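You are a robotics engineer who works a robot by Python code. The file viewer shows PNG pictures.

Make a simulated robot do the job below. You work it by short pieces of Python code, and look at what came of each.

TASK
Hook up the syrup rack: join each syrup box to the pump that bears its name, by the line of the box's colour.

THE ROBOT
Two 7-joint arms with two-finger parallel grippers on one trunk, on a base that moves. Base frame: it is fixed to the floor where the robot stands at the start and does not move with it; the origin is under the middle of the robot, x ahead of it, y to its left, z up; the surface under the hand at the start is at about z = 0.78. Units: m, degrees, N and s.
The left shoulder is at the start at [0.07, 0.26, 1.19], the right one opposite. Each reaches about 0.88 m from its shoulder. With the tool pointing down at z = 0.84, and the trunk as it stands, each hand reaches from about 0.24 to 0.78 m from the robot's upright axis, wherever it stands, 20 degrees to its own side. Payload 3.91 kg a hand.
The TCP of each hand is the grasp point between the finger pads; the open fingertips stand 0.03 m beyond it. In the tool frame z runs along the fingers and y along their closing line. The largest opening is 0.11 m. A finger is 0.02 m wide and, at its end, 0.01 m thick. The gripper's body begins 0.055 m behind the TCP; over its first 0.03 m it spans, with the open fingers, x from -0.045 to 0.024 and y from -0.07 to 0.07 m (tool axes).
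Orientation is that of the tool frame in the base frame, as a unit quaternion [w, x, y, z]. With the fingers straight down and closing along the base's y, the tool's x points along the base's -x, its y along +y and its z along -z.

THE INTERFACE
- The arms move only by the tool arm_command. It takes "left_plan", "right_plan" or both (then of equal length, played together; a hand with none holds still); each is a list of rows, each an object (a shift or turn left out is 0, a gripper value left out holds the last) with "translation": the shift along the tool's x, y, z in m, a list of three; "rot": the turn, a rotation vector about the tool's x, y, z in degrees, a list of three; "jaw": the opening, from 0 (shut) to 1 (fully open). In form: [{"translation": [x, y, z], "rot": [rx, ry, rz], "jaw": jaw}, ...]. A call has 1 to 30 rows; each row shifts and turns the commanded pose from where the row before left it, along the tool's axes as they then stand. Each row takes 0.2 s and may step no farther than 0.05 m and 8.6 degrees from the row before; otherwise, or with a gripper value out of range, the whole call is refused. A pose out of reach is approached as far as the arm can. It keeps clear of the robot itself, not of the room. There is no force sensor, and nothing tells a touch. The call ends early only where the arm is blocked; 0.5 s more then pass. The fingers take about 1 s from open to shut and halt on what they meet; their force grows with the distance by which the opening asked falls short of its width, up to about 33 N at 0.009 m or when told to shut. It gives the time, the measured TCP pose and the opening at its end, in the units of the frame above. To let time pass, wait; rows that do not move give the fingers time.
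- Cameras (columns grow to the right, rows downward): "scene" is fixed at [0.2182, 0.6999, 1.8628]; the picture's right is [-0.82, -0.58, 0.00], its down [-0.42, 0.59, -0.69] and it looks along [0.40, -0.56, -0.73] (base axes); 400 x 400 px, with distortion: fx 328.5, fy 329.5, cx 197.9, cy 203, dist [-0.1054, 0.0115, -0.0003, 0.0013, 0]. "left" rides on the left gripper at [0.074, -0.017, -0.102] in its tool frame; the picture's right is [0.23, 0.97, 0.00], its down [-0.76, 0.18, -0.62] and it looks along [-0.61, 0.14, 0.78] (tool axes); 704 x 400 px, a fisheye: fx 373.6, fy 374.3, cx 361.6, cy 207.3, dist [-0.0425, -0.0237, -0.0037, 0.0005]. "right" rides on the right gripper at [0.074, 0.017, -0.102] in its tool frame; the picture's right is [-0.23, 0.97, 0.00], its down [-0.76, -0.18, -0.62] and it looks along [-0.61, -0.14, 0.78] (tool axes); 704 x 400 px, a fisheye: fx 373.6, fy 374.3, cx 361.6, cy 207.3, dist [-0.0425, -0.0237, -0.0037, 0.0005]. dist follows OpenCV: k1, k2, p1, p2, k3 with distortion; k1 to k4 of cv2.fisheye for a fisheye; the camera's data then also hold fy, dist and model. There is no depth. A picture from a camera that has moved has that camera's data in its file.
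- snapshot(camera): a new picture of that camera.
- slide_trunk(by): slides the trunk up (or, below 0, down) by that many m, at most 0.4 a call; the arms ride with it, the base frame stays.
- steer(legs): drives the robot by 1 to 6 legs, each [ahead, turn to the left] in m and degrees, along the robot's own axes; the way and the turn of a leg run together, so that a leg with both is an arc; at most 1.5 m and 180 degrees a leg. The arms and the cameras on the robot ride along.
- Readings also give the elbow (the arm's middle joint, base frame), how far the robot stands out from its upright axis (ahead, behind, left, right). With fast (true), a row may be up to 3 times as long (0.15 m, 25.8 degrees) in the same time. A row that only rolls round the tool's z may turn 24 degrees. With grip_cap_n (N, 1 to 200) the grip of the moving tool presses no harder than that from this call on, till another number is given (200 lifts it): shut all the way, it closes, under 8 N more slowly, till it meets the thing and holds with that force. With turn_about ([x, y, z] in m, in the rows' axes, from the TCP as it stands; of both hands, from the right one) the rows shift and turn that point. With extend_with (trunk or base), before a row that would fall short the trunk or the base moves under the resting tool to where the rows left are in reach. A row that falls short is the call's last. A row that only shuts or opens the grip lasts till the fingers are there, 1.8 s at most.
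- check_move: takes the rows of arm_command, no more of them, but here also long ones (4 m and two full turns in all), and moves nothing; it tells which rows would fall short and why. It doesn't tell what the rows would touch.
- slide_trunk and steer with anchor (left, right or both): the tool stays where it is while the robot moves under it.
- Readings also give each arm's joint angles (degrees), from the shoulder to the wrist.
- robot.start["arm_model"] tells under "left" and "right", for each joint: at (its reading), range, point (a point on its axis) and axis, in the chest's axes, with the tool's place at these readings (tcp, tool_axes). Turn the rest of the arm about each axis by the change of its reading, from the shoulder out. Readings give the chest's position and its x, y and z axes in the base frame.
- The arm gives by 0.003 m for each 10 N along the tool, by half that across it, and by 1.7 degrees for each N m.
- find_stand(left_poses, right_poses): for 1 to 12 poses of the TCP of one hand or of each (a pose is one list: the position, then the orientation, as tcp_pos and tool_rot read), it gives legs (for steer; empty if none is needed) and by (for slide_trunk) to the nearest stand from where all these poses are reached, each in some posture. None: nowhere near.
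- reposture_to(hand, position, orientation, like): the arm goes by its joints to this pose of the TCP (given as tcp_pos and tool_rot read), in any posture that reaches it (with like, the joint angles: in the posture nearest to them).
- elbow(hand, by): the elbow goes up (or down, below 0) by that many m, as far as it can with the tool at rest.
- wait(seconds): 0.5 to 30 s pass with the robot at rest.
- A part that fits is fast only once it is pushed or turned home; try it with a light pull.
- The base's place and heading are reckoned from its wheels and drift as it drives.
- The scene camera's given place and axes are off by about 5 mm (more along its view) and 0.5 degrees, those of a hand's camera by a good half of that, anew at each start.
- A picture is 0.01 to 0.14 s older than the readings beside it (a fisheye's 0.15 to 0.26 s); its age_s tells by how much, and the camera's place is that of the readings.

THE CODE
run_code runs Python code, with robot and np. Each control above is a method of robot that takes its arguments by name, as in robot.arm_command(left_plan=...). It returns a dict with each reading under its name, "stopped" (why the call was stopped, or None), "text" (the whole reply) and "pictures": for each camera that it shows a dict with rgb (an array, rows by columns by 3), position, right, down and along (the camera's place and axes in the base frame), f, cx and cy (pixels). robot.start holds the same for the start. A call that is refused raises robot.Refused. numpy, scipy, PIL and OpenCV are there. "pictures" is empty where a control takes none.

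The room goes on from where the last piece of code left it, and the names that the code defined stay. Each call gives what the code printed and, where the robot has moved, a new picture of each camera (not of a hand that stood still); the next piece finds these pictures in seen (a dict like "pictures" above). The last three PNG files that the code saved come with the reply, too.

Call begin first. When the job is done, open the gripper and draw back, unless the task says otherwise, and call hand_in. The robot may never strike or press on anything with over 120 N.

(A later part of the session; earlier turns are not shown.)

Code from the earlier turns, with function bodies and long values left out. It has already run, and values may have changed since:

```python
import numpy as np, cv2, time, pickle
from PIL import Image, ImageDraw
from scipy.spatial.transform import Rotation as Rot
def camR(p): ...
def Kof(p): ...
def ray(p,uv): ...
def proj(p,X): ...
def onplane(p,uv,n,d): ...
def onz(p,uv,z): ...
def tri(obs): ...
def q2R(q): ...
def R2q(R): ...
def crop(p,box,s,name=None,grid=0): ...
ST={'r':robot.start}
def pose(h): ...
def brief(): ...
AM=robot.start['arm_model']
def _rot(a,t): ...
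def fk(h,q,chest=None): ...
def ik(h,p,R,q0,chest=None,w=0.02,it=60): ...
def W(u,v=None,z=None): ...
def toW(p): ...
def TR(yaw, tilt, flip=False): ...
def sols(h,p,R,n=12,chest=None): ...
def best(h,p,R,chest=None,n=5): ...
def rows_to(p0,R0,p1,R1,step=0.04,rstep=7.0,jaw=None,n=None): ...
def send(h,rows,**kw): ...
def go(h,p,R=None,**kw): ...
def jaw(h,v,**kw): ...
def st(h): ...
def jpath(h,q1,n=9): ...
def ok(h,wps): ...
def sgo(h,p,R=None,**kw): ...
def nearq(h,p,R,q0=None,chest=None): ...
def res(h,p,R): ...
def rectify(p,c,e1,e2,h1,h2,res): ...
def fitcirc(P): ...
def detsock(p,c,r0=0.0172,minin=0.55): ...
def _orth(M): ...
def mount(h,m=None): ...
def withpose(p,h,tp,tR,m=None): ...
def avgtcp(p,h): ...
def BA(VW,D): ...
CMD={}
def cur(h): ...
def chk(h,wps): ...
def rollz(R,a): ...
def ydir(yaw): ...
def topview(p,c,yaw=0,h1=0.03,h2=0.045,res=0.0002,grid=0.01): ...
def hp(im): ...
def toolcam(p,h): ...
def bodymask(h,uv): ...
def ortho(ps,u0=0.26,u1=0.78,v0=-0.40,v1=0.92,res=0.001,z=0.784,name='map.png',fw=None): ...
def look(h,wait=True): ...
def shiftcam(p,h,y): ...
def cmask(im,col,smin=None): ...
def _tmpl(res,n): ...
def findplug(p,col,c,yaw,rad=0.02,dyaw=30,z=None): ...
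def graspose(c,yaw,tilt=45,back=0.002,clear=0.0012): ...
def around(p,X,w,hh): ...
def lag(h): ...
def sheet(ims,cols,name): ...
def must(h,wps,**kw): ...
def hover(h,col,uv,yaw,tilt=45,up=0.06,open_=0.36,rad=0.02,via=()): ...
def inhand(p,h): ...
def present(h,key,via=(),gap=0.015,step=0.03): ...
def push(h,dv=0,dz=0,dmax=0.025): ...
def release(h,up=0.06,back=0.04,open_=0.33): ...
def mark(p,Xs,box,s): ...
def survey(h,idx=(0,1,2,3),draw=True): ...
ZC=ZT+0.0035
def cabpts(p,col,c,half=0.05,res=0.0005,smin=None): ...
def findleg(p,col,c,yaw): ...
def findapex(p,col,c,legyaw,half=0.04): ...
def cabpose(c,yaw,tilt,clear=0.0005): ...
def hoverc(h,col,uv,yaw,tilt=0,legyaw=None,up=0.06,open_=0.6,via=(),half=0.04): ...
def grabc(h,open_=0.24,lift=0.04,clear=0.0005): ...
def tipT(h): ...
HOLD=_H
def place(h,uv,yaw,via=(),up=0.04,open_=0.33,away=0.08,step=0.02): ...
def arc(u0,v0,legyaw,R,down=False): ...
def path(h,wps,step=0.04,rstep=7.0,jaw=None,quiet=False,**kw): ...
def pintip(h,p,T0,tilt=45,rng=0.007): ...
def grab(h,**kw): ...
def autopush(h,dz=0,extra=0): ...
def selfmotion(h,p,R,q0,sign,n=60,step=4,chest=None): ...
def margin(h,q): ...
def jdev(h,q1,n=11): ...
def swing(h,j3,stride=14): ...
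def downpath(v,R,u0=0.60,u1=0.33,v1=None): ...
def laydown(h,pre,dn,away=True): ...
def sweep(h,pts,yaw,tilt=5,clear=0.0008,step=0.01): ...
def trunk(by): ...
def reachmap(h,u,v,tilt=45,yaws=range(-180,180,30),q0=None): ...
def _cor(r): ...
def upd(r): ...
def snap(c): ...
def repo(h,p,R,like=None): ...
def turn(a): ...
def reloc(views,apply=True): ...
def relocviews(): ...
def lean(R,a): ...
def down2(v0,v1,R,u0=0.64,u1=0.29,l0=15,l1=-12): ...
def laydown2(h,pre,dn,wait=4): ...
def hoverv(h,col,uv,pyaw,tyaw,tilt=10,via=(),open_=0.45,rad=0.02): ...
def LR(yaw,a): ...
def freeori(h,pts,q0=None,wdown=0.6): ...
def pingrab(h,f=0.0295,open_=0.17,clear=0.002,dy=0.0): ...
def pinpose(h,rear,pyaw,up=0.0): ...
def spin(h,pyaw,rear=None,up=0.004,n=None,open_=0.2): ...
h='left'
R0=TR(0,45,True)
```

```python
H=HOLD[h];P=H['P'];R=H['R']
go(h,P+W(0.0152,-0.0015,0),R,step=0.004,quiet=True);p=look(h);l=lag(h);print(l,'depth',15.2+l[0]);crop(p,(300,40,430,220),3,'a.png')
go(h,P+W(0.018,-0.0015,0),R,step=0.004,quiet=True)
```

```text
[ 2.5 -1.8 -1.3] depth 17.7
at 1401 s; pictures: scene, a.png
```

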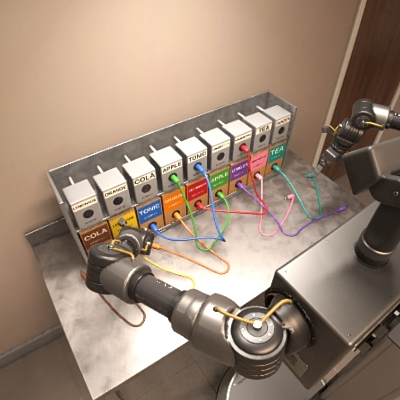

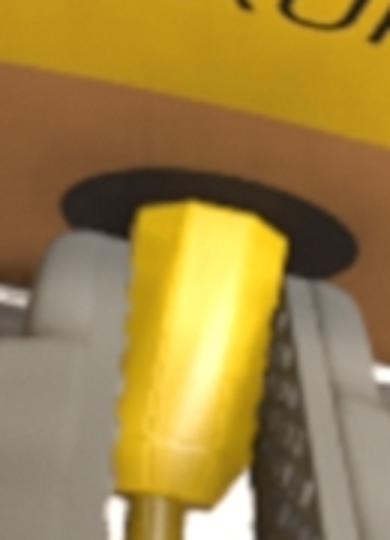

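```python
release(h)
must(h,[(W(0.60,0.59,0.97),TR(0,38,True))],jaw=0.9)
p=look(h);ortho([p],u0=0.5,v0=0.40,v1=0.80,res=0.0005)
```

```text
at 1406 s; pictures: scene, left, map.png
```

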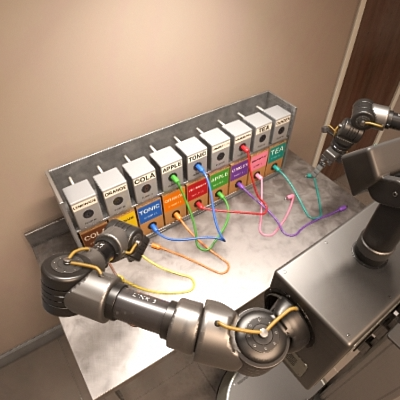

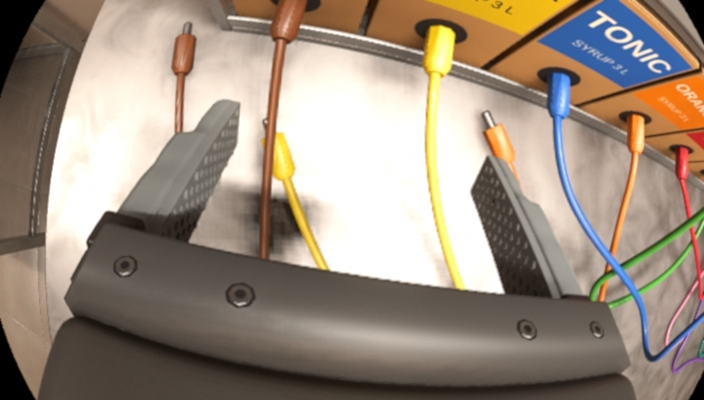

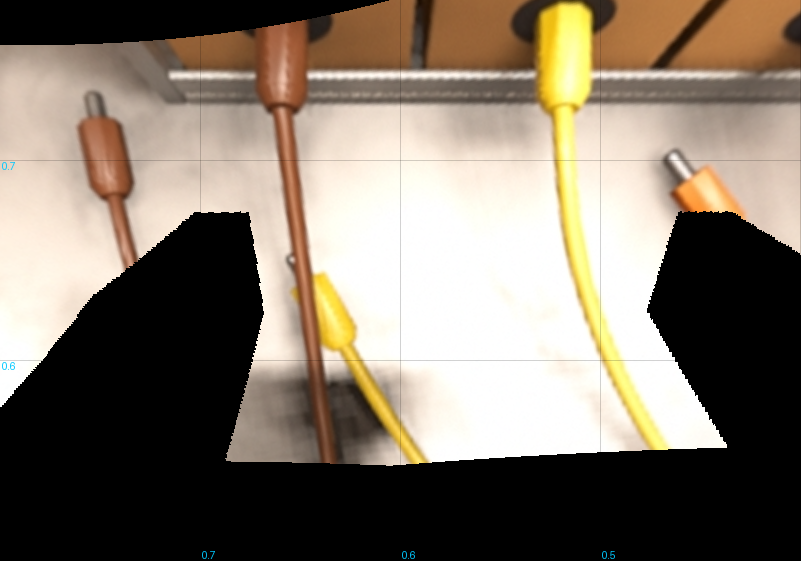

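```python
must(h,[(W(0.53,0.60,0.88),TR(0,12,True))],jaw=0.5)
p=look(h);topview(p,W(0.52,0.60,ZC),0,0.08,0.06,0.00025).save('hov.png')
```

```text
OFF left [-0.004  -0.0005  0.0002] 0.2 deg |
at 1407 s; pictures: scene, left, hov.png
```

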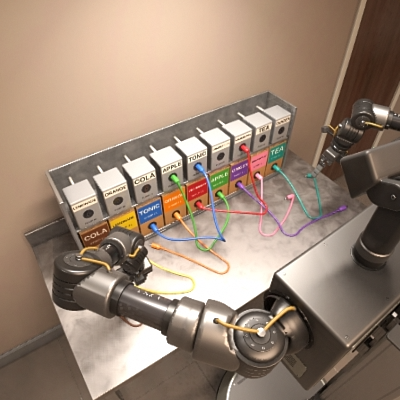

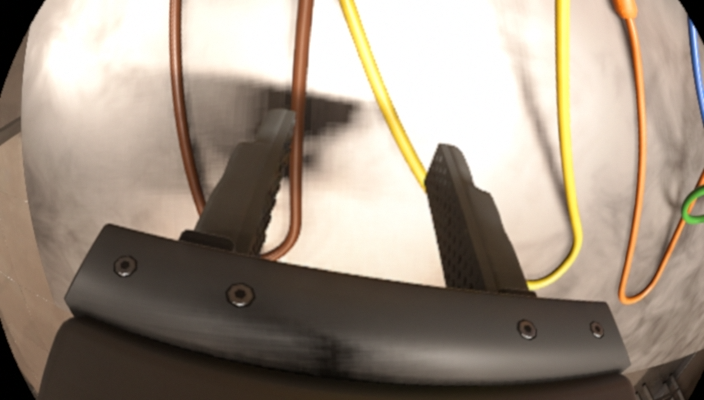

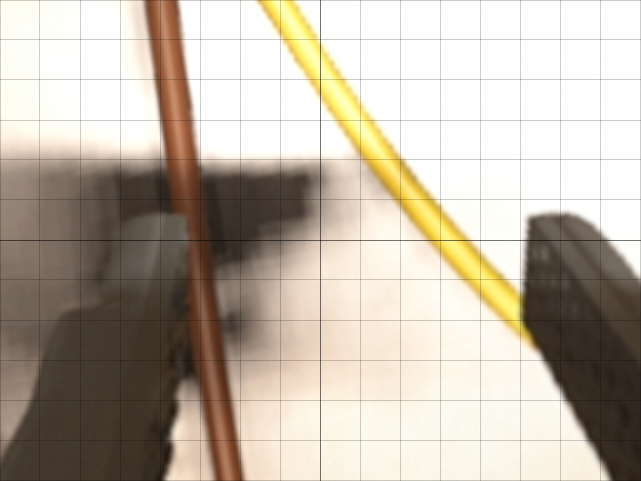

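```python
sweep(h,[(0.495,0.597),(0.505,0.70)],0,tilt=12,step=0.01)
must(h,[(W(0.58,0.66,0.99),TR(0,33,True))],jaw=1.0)
p=look(h);ortho([p],u0=0.45,v0=0.45,v1=0.90,res=0.0006)
```

```text
lag [-0.1  2.4  0.3]
at 1417 s; pictures: scene, left, map.png
```

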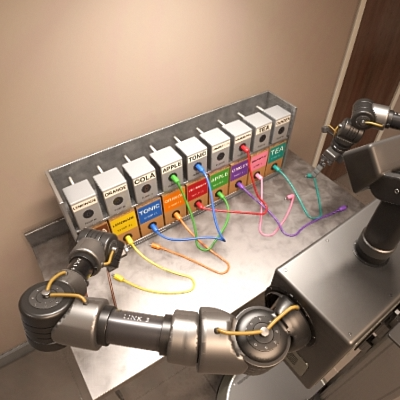

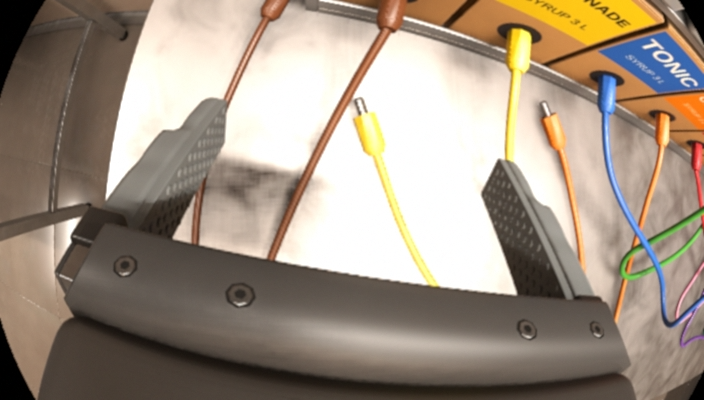

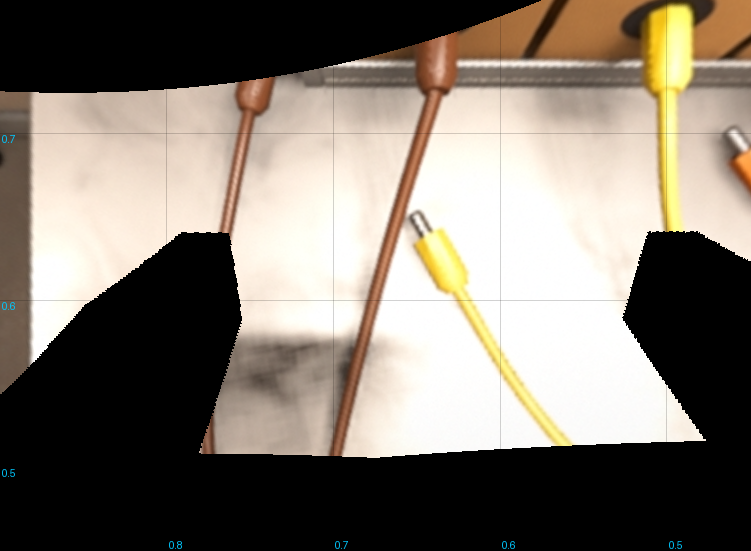

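```python
p=hover(h,'yellow',(0.623,0.636),29,open_=0.30,up=0.07)
HOLD[h]['im'][0].save('hov.png');st(h)
```

```text
OFF left [-0.0011  0.0002  0.0039] 0.3 deg | 
plug [0.6239 0.6354 0.7885] 29.7 0.89
left W [0.6081 0.6285 0.8824] zdir [ 0.6194  0.3444 -0.7055] w 0.0324 q [80.8, 35.1, -115.1, 91.1, -51.9, -52.7, -11.3] elb [0.36 0.73 1.21] chest 1.2768
at 1419 s; pictures: scene, left, hov.png
```

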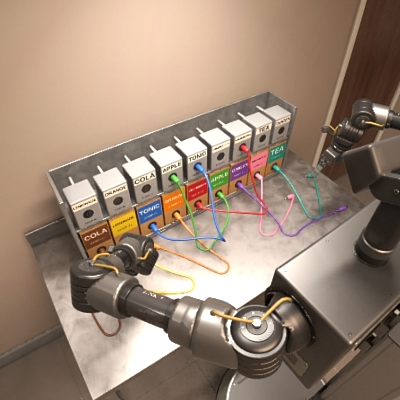

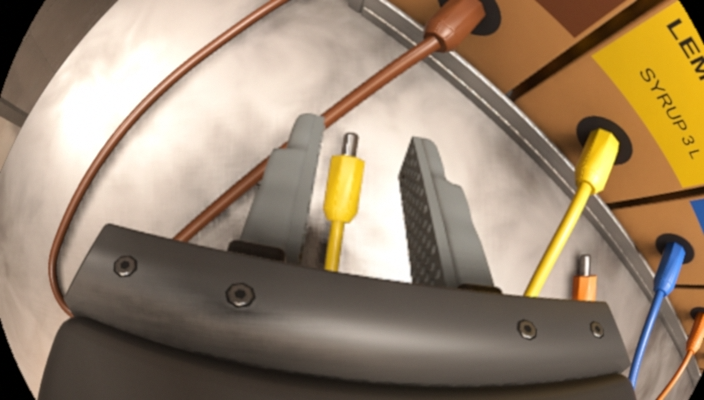

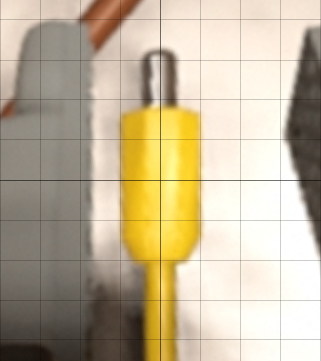

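```python
H=HOLD[h];P,R=graspose(H['c'],H['yaw'],45)
must(h,[(P-0.02*ydir(H['yaw'])+[0,0,0.04],R)],jaw=0.26,step=0.02)
grab(h,lift=0.012,dy=-0.001)
p0,R=cur(h);must(h,[(p0+W(-0.025,-0.03,0.015),R),(p0+W(-0.025,-0.03,0.08),R)],step=0.015)
```

```text
grip w 0.0183 lag [ 1.4  2.9 -0.1] centre in tool [-0.0008  0.0015  0.027 ] dyaw 2.2 score 0.83
lifted w 0.0183
tip [0.0217 0.0002 0.0494] shift [-0.2  0.4 -0.2]
at 1426 s; pictures: scene, left, grab.png
```

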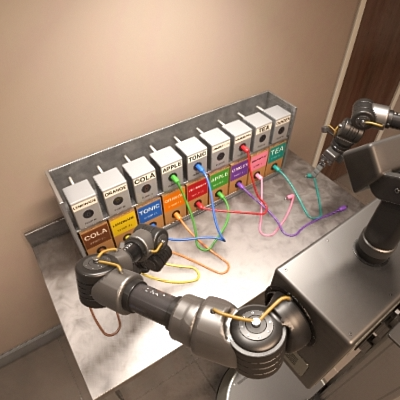

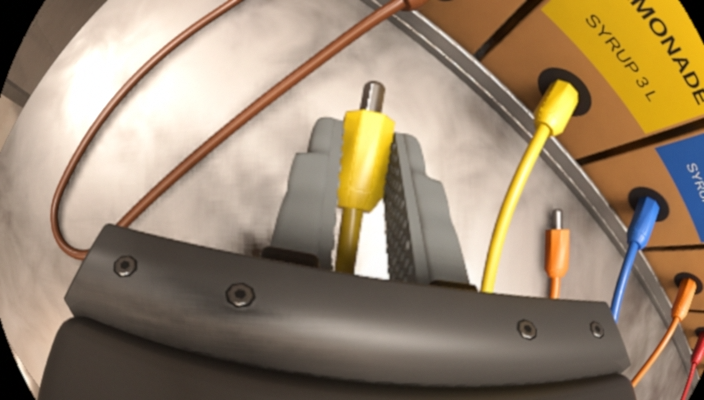

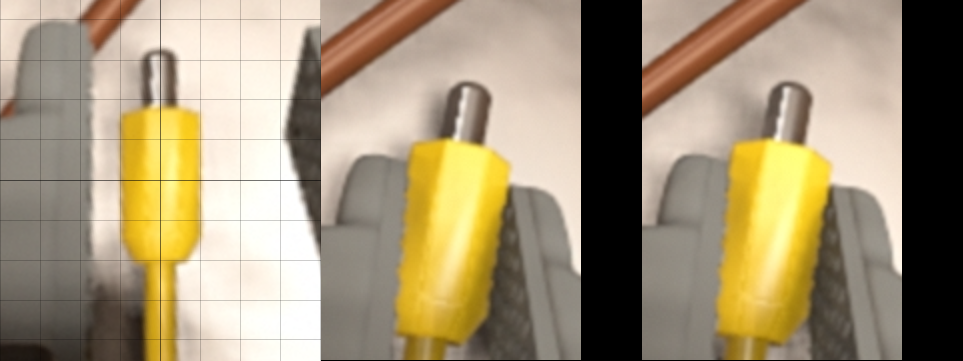

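```python
present(h,('p',0),via=[(W(0.60,0.62,1.0),TR(15,45,True))],step=0.02)
print(ok(h,[(HOLD[h]['Pin']+W(0.027,0,0),R0)]));st(h)
```

```text
w 0.0183 lag [-0.2 -1.4 -0.6] socket seen [0.  1.3 0.5] tip-socket [-15.9   0.1  -1. ]
True
left W [0.6666 0.6457 1.0734] zdir [ 0.7106  0.0041 -0.7036] w 0.0183 q [97.8, 50.1, -103.8, 95.8, -47.3, -26.4, -52.5] elb [0.31 0.81 1.3 ] chest 1.2729
at 1430 s; pictures: scene, left, pre.png
```

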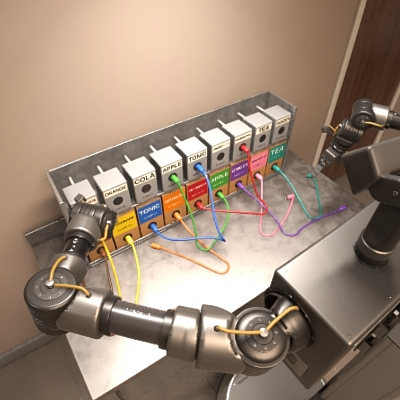

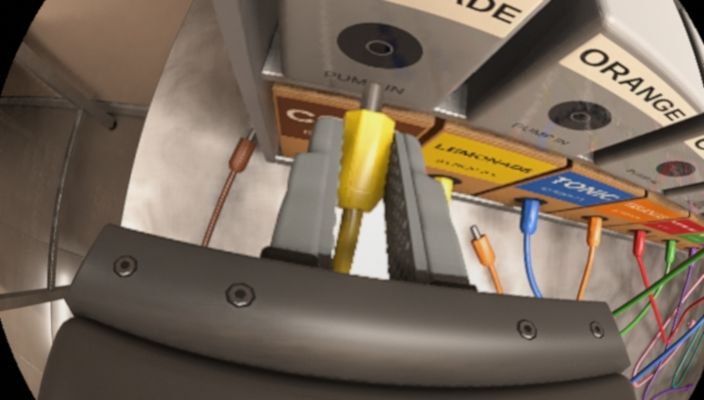

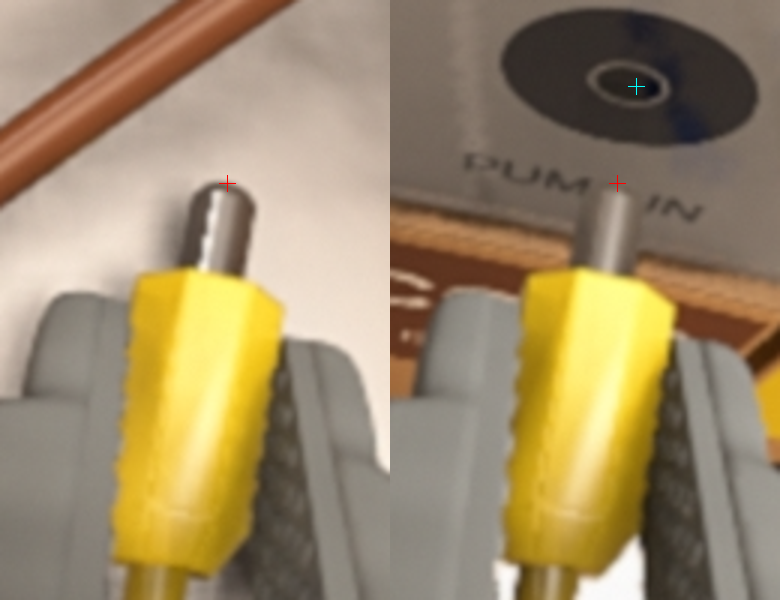

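```python
print(autopush(h,dz=0.0008,extra=-0.0005))
```

```text
dv 1.2
at 10 mm lag [-3.4 -0.7 -1.6]
pushed lag [-7.3 -1.4 -1. ] depth 17.7 | pulled lag [ 0.7 -1.5 -1.4] depth 17.5 w 0.0183
True
at 1437 s; pictures: scene, left, push.png
```

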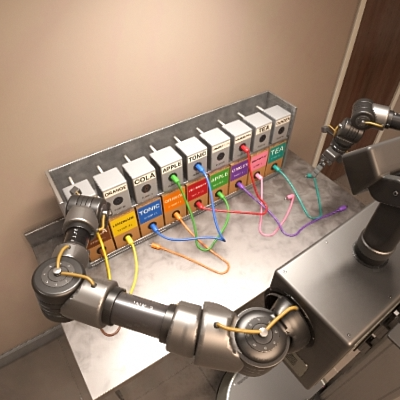

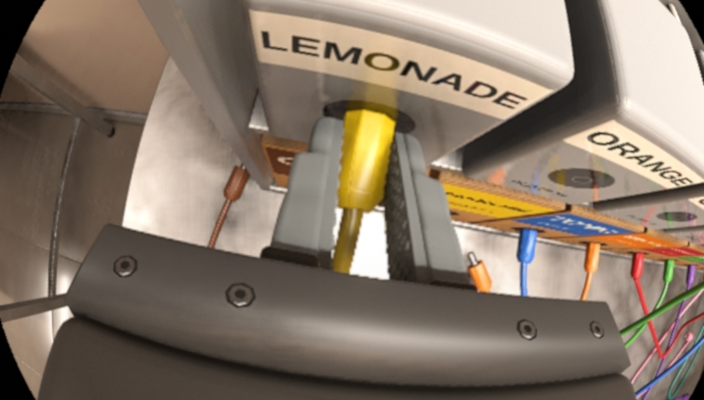

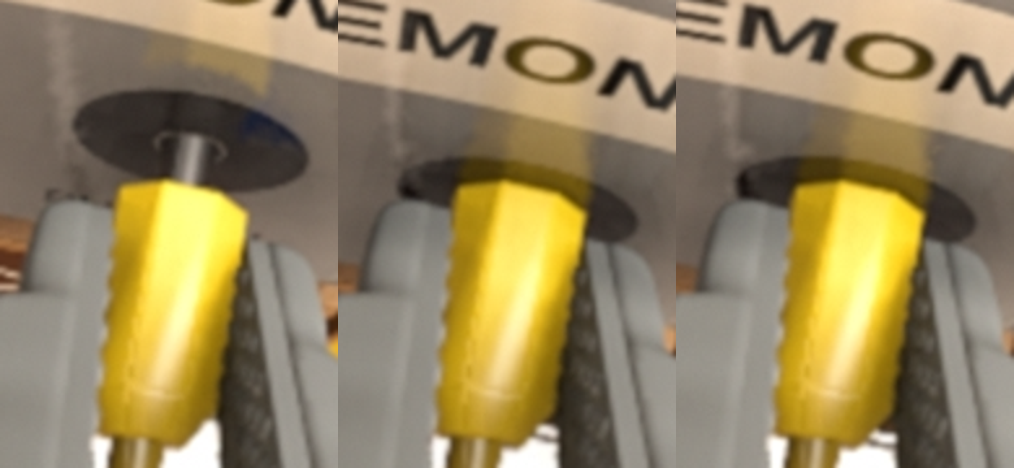

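```python
def pulltest(h,by=0.0025):
    H=HOLD[h];P=H['P'];R=H['R'];pp=pose(h)[0];d0=toW(pp-P)
    go(h,P+W(d0[0]-by,d0[1]*0.5,0),R,step=0.004,quiet=True);p=look(h);l=lag(h);d1=toW(p['tcp'][0]-P)[0];print('before',round(d0[0]*1e3,1),'pulled lag',l,'depth',round(d1*1e3,1));crop(p,(300,40,430,220),3,'pull.png')
    go(h,P+W(d0[0]+0.0003,d0[1]*0.5,0),R,step=0.004,quiet=True);return l[0]>by*1e3*0.7
if pulltest(h):
    release(h)
    MAPV={}
    must(h,[(W(0.57,0.60,1.12),TR(0,38,True)),(W(0.57,0.45,1.05),TR(0,35,True))],jaw=1.0);MAPV[0]=look(h)
    must(h,[(W(0.57,0.39,1.05),TR(0,35,True))],jaw=1.0);MAPV[1]=look(h)
    Image.fromarray(MAPV[0]['rgb']).save('a.png')
```

```text
before 17.6 pulled lag [ 3.6  0.2 -2.9] depth 17.6
at 1446 s; pictures: scene, left, pull.png, a.png
```

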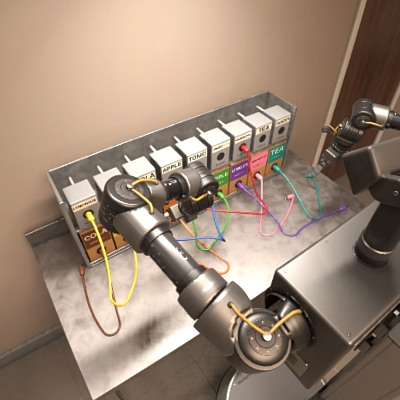

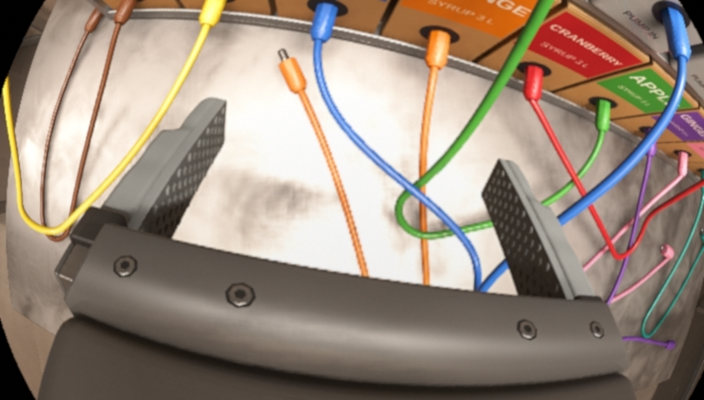

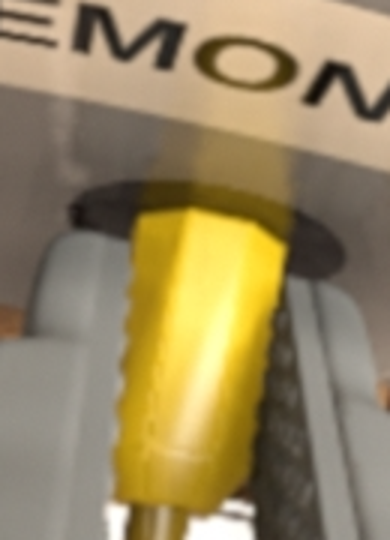

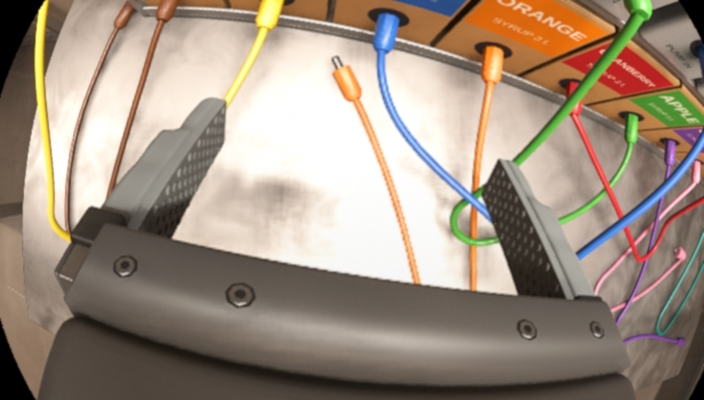

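```python
must(h,[(W(0.53,0.39,0.98),TR(0,25,True)),(W(0.545,0.375,0.91),TR(0,22,True))],jaw=0.5)
p=look(h);topview(p,W(0.57,0.38,ZC),0,0.09,0.07,0.00025).save('hov.png')
```

```text
at 1448 s; pictures: scene, left, hov.png
```

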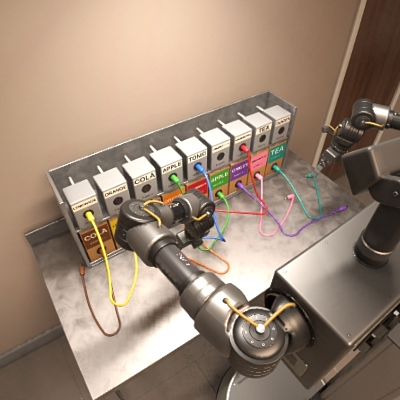

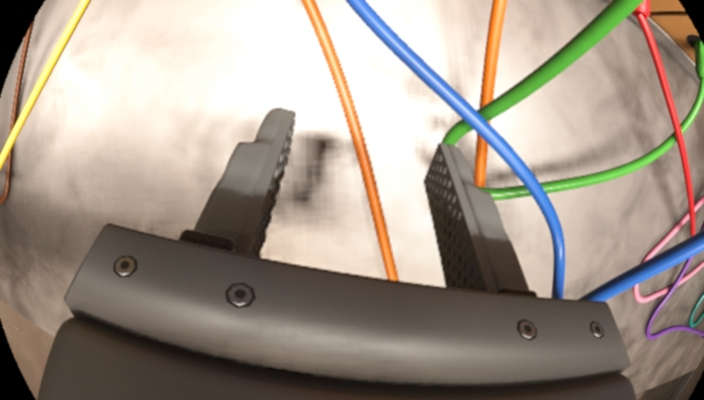

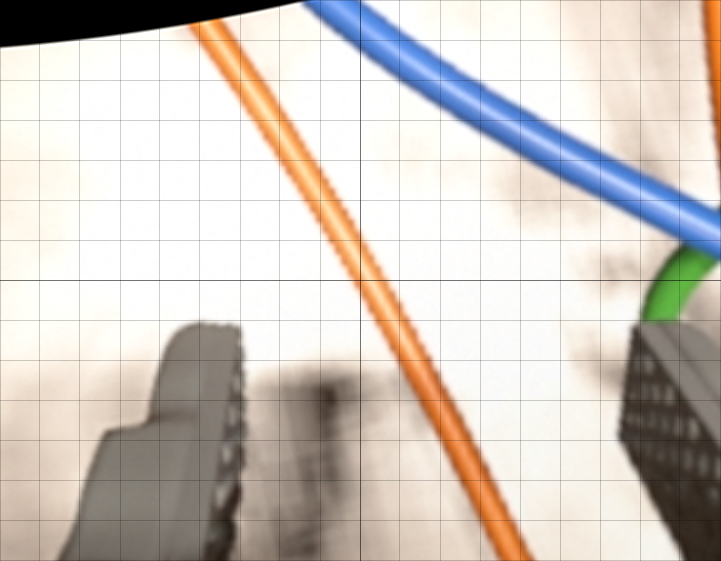

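```python
pts=[(0.545,0.337),(0.555,0.374),(0.60,0.405)]
sweep(h,[(u-0.0045,v) for u,v in pts],0,tilt=15,step=0.008)
must(h,[(W(0.62,0.46,0.93),TR(0,42,True))],jaw=0.6,step=0.03)
p=look(h);ortho([p],u0=0.55,v0=0.32,v1=0.62,res=0.0005)
```

```text
lag [2.  0.2 1.4]
at 1458 s; pictures: scene, left, map.png
```

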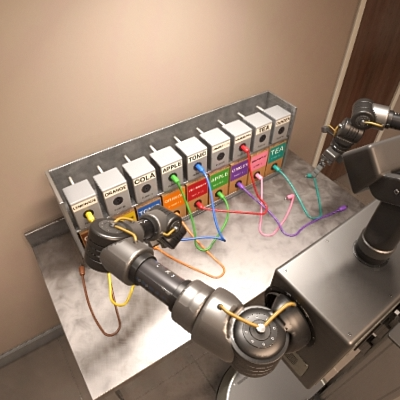

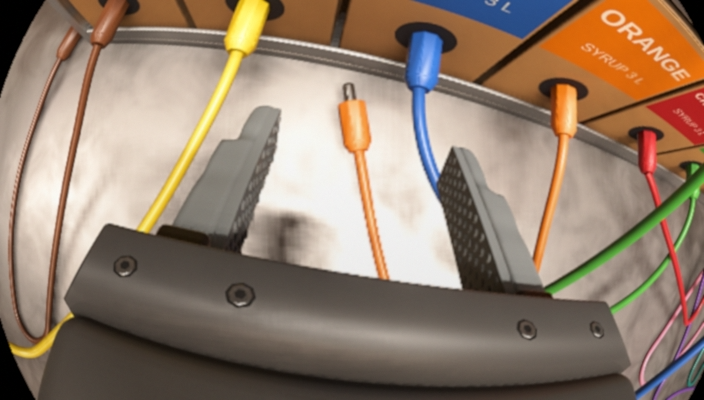

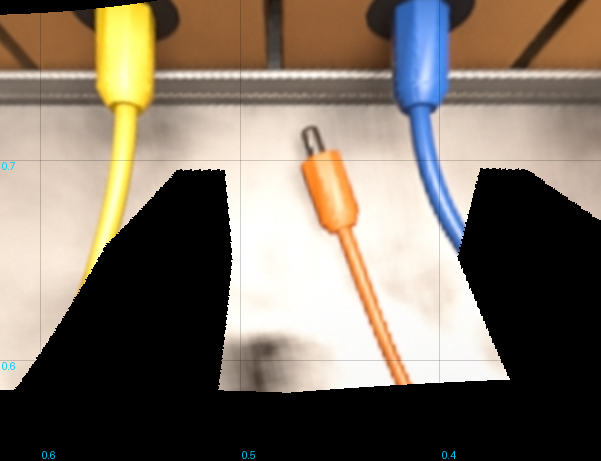

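```python
p=hover(h,'orange',(0.683,0.455),10,open_=0.32,up=0.065)
H=HOLD[h];print(H['yaw'])
if H['score']>0.6 and 10<H['yaw']<24:
    H['yaw']-=9;jaw(h,0.29);grab(h,lift=0.05)
else: H['im'][0].save('hov.png')
```

```text
plug [0.6839 0.4553 0.7885] 19.2 0.88
19.20724859489378
OFF left [-0.0041 -0.0009  0.0221] 4.0 deg | 
OFF left [-0.0014  0.0028  0.0008] 1.6 deg | 
grip w 0.018 lag [-1.4  2.8  0.8] centre in tool [-0.0007  0.0015  0.0281] dyaw 2.3 score 0.81
OFF left [ 0.0052  0.0011 -0.0237] 4.3 deg | 
lifted w 0.018
tip [0.0221 0.0004 0.051 ] shift [0.1 0.6 0.1]
at 1467 s; pictures: scene, left, grab.png
```

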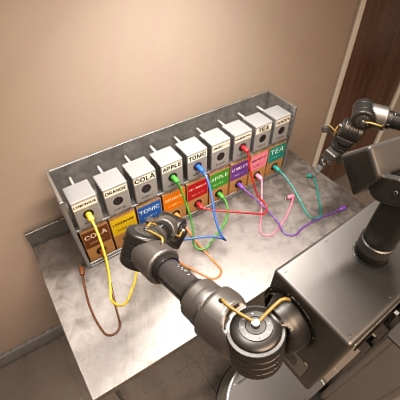

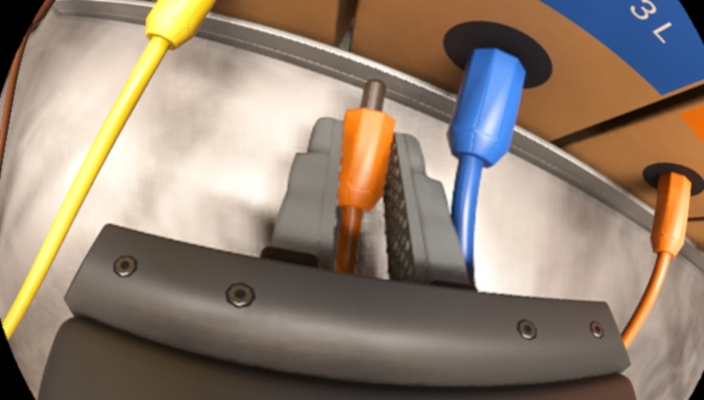

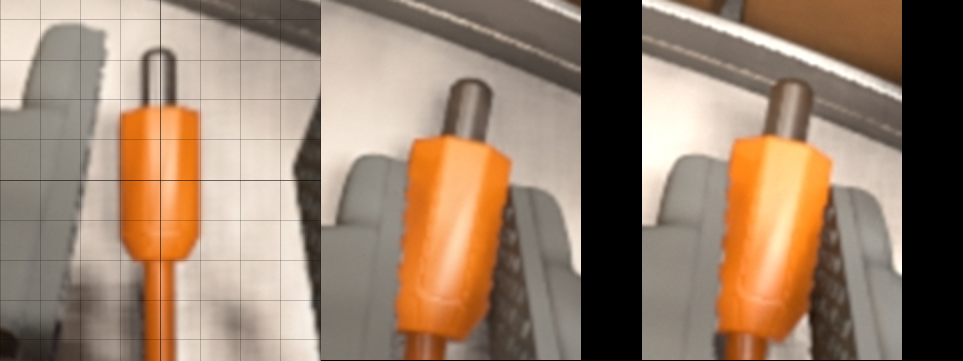

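```python
print(ST['r']['text'][:600]);st(h);upd(robot.wait(seconds=1));st(h);print(h in CMD, toW(graspose(H['c'],H['yaw'],45)[0]))
print(AM['left']['range'])
crop(look('scene'),(80,150,280,350),4,'a.png')
```

```text
clock: 1467.0
left_tcp_pos: [0.7946, 0.1647, 0.8347]
left_tool_rot: [0.014, 0.928, -0.105, 0.357]
left_gripper_width: 0.018
left_joint angles: [78.9, 11.1, -121.6, 68.8, -40.5, -38.7, -25.6]
left_elbow: [0.6062, 0.3839, 1.1836]
right_tcp_pos: [0.3521, -0.3818, 1.0493]
right_tool_rot: [0.013, 0.986, -0.107, 0.131]
right_gripper_width: 0.1101
right_joint angles: [116.6, 73.3, -117.4, 108.9, -72.2, 0.0, -64.0]
right_elbow: [0.0506, -0.3858, 1.3208]
trunk travel left (down, up): [-0.783, 0.157]
robot x, y, heading: [0.0843, 0.2616, -21.2]
stands out: [0.721, 0.284, 0.39, 0.689]
chest position: [0.
left W [0.6738 0.4535 0.8347] zdir [ 0.6488  0.1565 -0.7447] w 0.018 q [78.9, 11.1, -121.6, 68.8, -40.5, -38.7, -25.6] elb [0.42 0.59 1.18] chest 1.2731
left W [0.6737 0.4535 0.8345] zdir [ 0.6488  0.1565 -0.7447] w 0.018 q [78.9, 11.1, -121.6, 68.8, -40.5, -38.7, -25.6] elb [0.42 0.59 1.18] chest 1.2731
False [0.6684 0.4525 0.8083]
[[-66.0, 170.0], [-23.0, 147.0], [-147.0, 147.0], [2.0, 144.0], [-84.0, 84.0], [-115.0, 115.0], [-172.0, 172.0]]
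at 1469 s; pictures: scene, a.png
```

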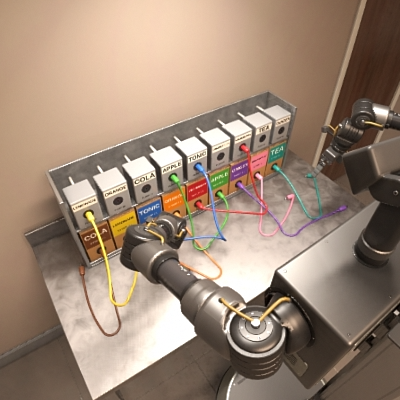

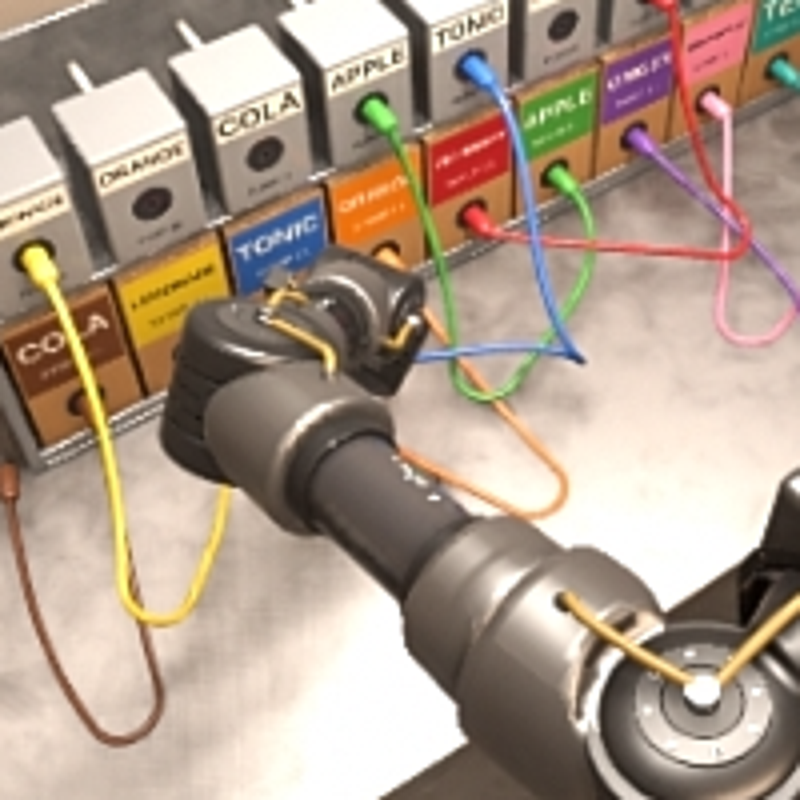

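```python
code='''
def path(h,wps,step=0.04,rstep=7.0,jaw=None,quiet=False,**kw):
    p,R=cur(h);p00,R00=p,R;rows=[]
    for p1,R1 in wps:
        if R1 is None: R1=R
        rows+=rows_to(p,R,np.array(p1,float),R1,step,rstep,jaw);p,R=np.array(p1,float),R1
    CMD.pop(h,None)
    r=send(h,rows,**kw)
    pp,RR=pose(h); e=np.linalg.norm(pp-p); rv=Rot.from_matrix(RR@R.T).as_rotvec(); a=np.degrees(np.linalg.norm(rv))
    head=r['text'].split('clock')[0].strip()
    if (e>0.004 or a>1.5 or head) and not quiet: print('OFF',h,toW(pp-p),round(a,1),'deg |',head[:300])
    if r['stopped'] or head: raise RuntimeError('stopped/short: '+str(r['stopped'])+head[:300])
    if e<(0.011 if quiet else 0.007) and a<3:
        al=0 if (quiet or e>0.006 or step<0.009) else 0.4
        CMD[h]=(p+al*(pp-p),Rot.from_rotvec(0.6*al*rv).as_matrix()@R)
    else:
        q=pp+(pp-p)/e*0.004
        send(h,rows_to(p,R,q,R,0.02,7));CMD[h]=(q,R)
        raise RuntimeError('contact: eased back, lag was '+str(toW(pp-p)))
    return r
def creep(h,P,R,stage=0.008,lim=0.0045):
    p0,R0_=cur(h);n=max(1,int(np.ceil(np.linalg.norm(P-p0)/stage)))
    l0=pose(h)[0]-p0
    for i in range(1,n+1):
        go(h,p0+(P-p0)*i/n,R,step=0.0085,quiet=True);l=pose(h)[0]-cur(h)[0]
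        if l[2]>lim:
            go(h,p0+(P-p0)*max(0,i-2)/n,R,step=0.0085,quiet=True);raise RuntimeError('touched at z %.4f lag %s'%(pose(h)[0][2],toW(l)))
def _grab(h,lift=0.06,back=0.002,dy=0.0,clear=0.0012,dyaw=0):
    H=HOLD[h];P,R=graspose(H['c']+dy*ydir(H['yaw']+90),H['yaw']+dyaw,H['tilt'],back,clear)
    if not ok(h,[(P+[0,0,0.025],R),(P,R)]): raise RuntimeError('reach')
    go(h,np.r_[P[:2],cur(h)[0][2]],R,step=0.01);creep(h,P,R);l=lag(h)
    jaw(h,0);p=look(h);tp,tR=p['tcp']
    c,yw,s=findplug(p,H['col'],H['c'],H['yaw'],rad=0.008,dyaw=5)
    H['cT']=tR.T@(c-tp);H['aT']=tR.T@ydir(yw);H['w']=p['w'];H['p1']=p
    print('grip w',p['w'],'lag',l,'centre in tool',H['cT'],'dyaw',round(yw-H['yaw'],1),'score',round(s,2))
    H['im'].append(inhand(p,h))
    if lift:
        go(h,P+[0,0,lift],R,step=0.015);p=look(h);H['im'].append(inhand(p,h));H['p2']=p;print('lifted w',p['w'])
    sheet(H['im'],len(H['im']),'grab.png')
'''
open('lib29.py','w').write(code);exec(code)
p0,R=pose(h)
must(h,[(p0+W(-0.008,0.008,0.002),R)],step=0.006);print(lag(h))
must(h,[(p0+W(-0.035,0.02,0.03),TR(5,45,True))],step=0.01);print(lag(h))
must(h,[(W(0.63,0.46,0.92),R0)],step=0.015);print(lag(h));p=look(h)
```

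```text
[-0.4 -2.5 -0.3]
[ 0.1 -0.4  0.5]
[ 0.2 -0.3 -0.7]
at 1473 s; pictures: scene, left
```

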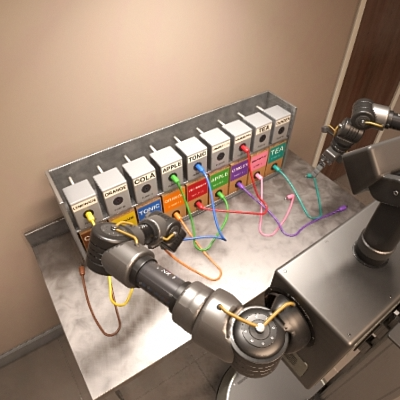

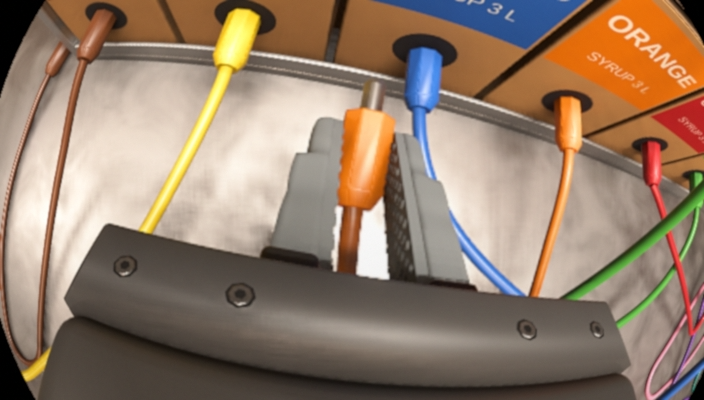

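```python
present(h,('p',1),via=[(W(0.62,0.50,1.02),R0)],step=0.02)
print(ok(h,[(HOLD[h]['Pin']+W(0.027,0,0),R0)]));st(h)
```

```text
w 0.018 lag [-0.6  0.5 -0.5] socket seen [-0.   1.2 -0.1] tip-socket [-15.6  -0.1  -1. ]
True
left W [0.6654 0.5374 1.0745] zdir [ 0.7084 -0.005  -0.7058] w 0.018 q [106.7, 34.3, -118.4, 99.3, -46.8, -29.0, -31.7] elb [0.36 0.73 1.36] chest 1.2729
at 1476 s; pictures: scene, left, pre.png
```

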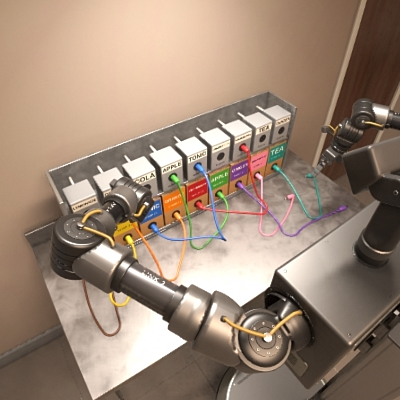

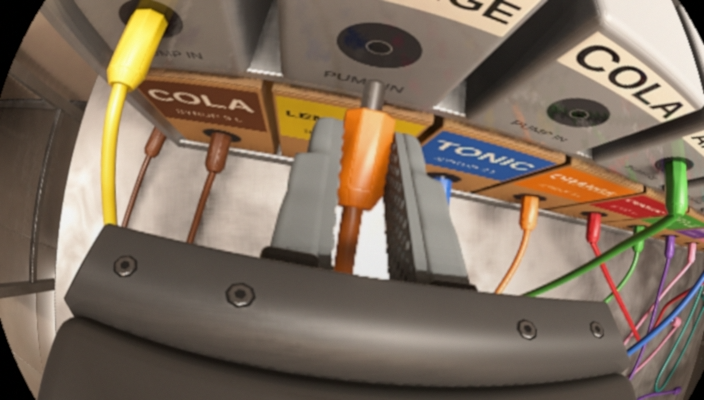

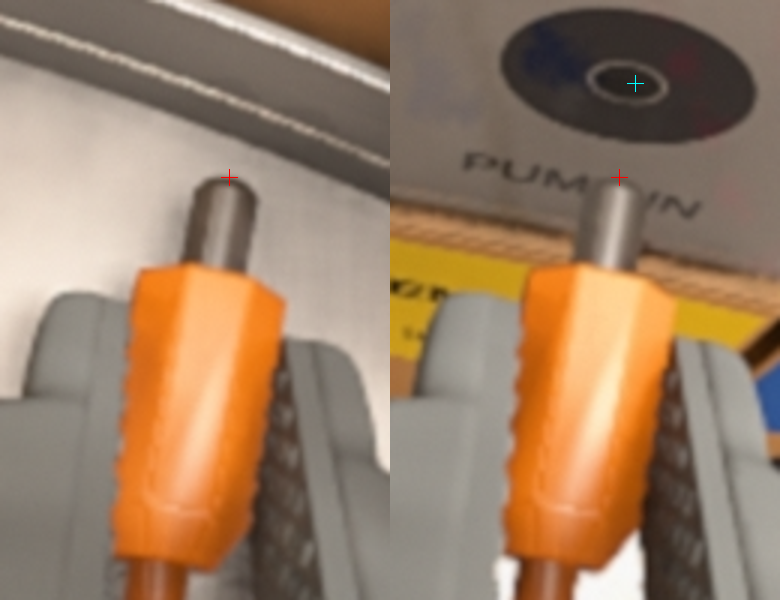

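```python
print(autopush(h,dz=0.0005))
```

```text
dv 1.5
at 10 mm lag [-6.4 -0.5 -0. ]
DID NOT ENTER
False
at 1481 s; pictures: scene, left, push.png
```

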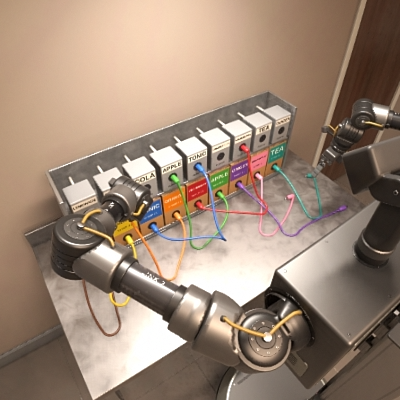

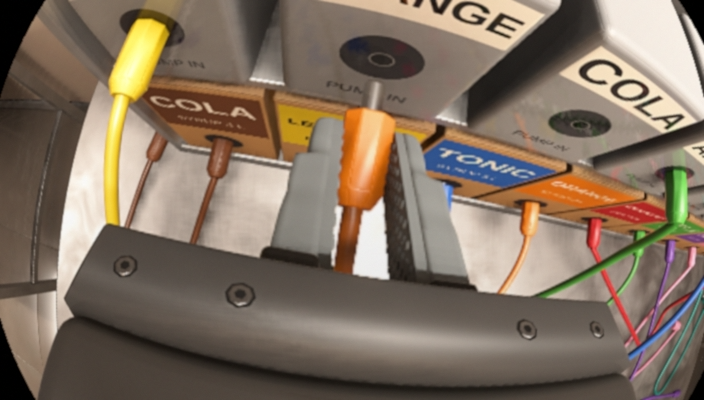

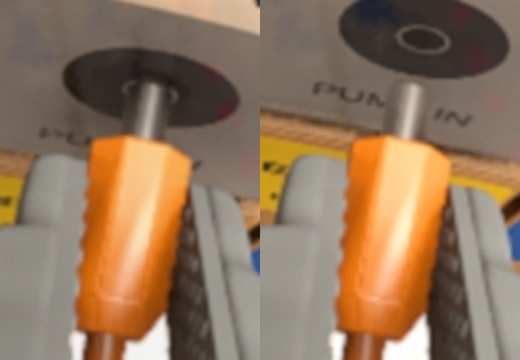

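```python
print(push(h,0.0012,-0.0015))
```

```text
at 10 mm lag [-2.2  0.1 -0.1]
pushed lag [-5.8 -0.8 -1.5] depth 19.2 | pulled lag [ 2.  -0.7 -2. ] depth 18.8 w 0.018
True
at 1488 s; pictures: scene, left, push.png
```

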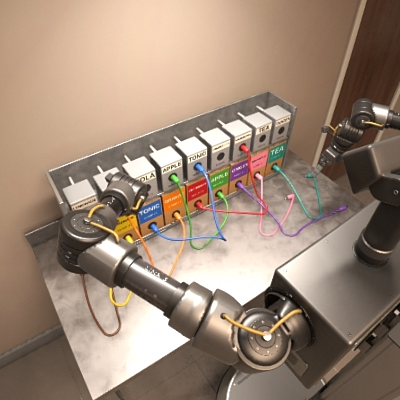

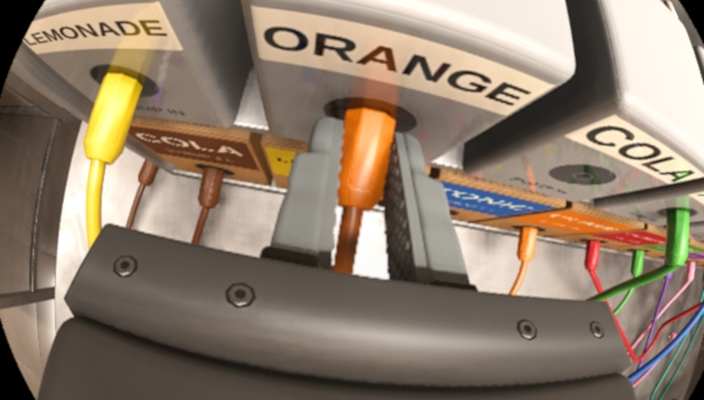

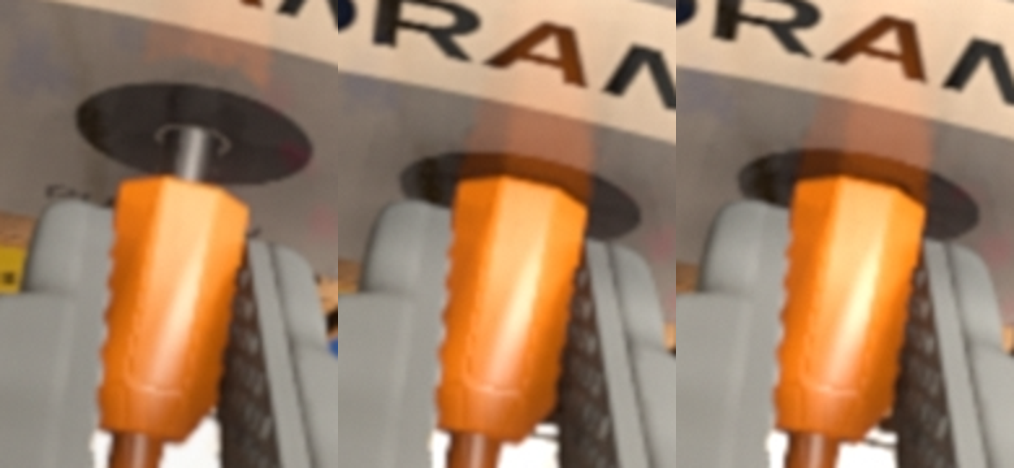

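```python
release(h)
MAPV={}
must(h,[(W(0.57,0.62,1.14),TR(0,40,True)),(W(0.57,0.78,1.10),TR(0,38,True)),(W(0.60,0.80,1.0),TR(0,42,True))],jaw=0.9);MAPV[0]=look(h)
ortho([MAPV[0]],u0=0.5,u1=0.82,v0=0.55,v1=0.92,res=0.0005);st(h)
```

```text
left W [0.6016 0.801  1.0003] zdir [ 0.6718 -0.0043 -0.7407] w 0.0994 q [100.3, 66.7, -122.0, 92.4, -28.2, -13.3, -69.7] elb [0.22 0.87 1.29] chest 1.2742
at 1494 s; pictures: scene, left, map.png
```

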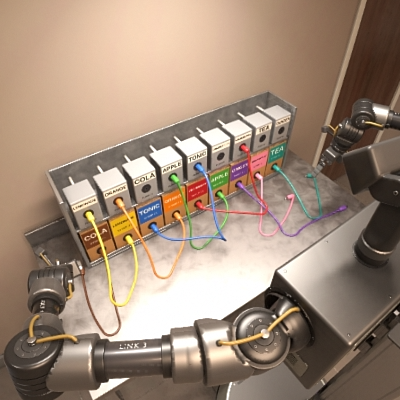

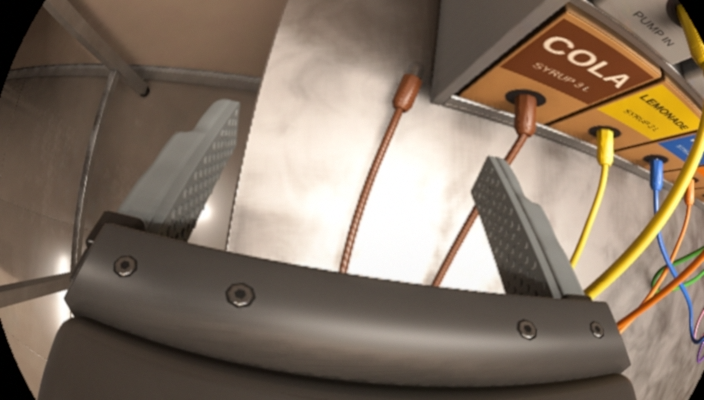

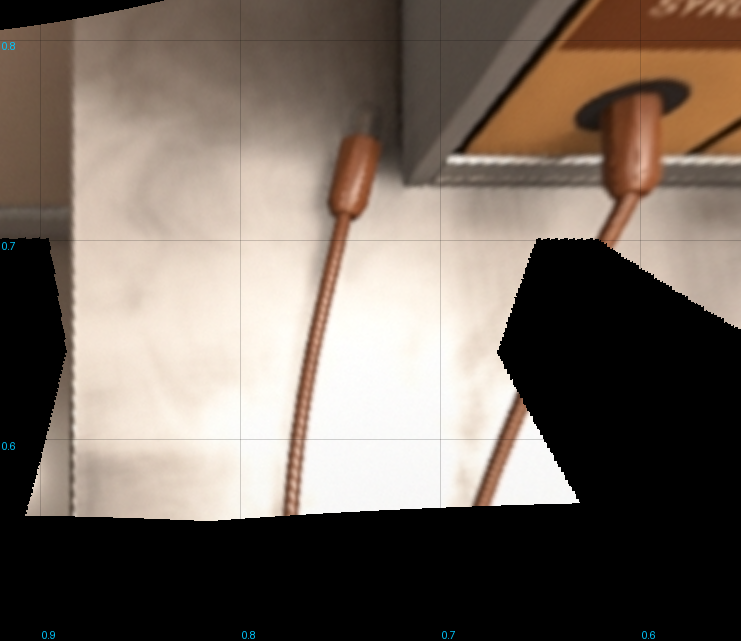

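```python
p=hoverc(h,'brown',(0.60,0.773),-4,tilt=22,open_=0.4);st(h)
```

```text
cable [0.5964 0.7739 0.783 ] -3.8
left W [0.5973 0.7736 0.8722] zdir [ 0.3783 -0.0291 -0.9252] w 0.0437 q [86.6, 51.5, -120.8, 73.6, -36.2, -0.8, -69.4] elb [0.3  0.82 1.24] chest 1.2737
at 1496 s; pictures: scene, left, hov.png
```

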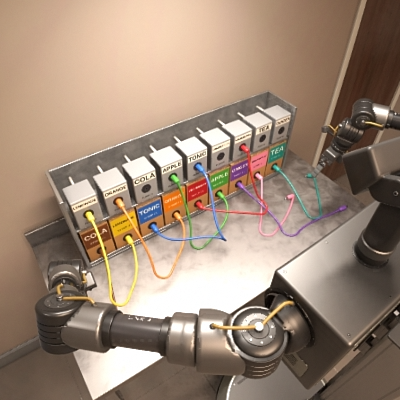

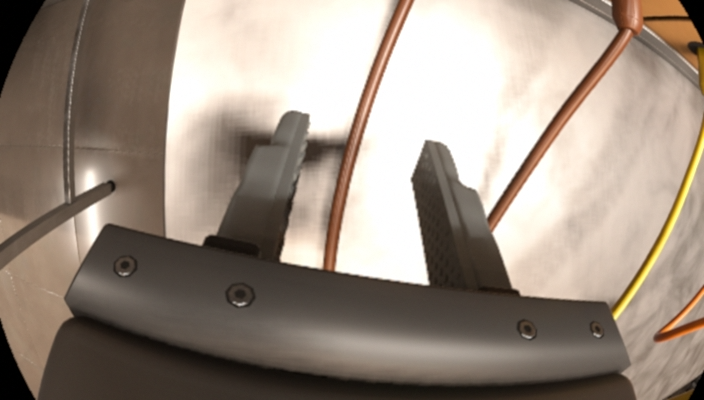

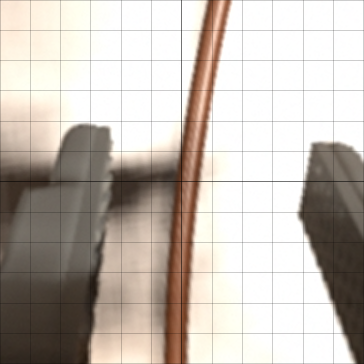

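```python
grabc(h,open_=0.2,lift=0.003)
w=[]
for s in (0.33,0.66,1.0):
    P,R=cabpose(W(0.5964+(0.548-0.5964)*s,0.7739+(0.752-0.7739)*s,ZC),-4+18*s,22,0.003);w.append((P,R))
must(h,w,step=0.01)
upd(robot.wait(seconds=1.0))
jaw(h,0.2)
p,R=cur(h);must(h,[(p+[0,0,0.06],R),(W(0.61,0.775,0.95),TR(0,42,True))],step=0.03,jaw=0.6)
p=look(h);ortho([p],u0=0.5,u1=0.82,v0=0.55,v1=0.92,res=0.0005)
```

```text
lag [-0.   0.9  1.7] w 0.0066 0.0066
at 1507 s; pictures: scene, left, grab.png, map.png
```

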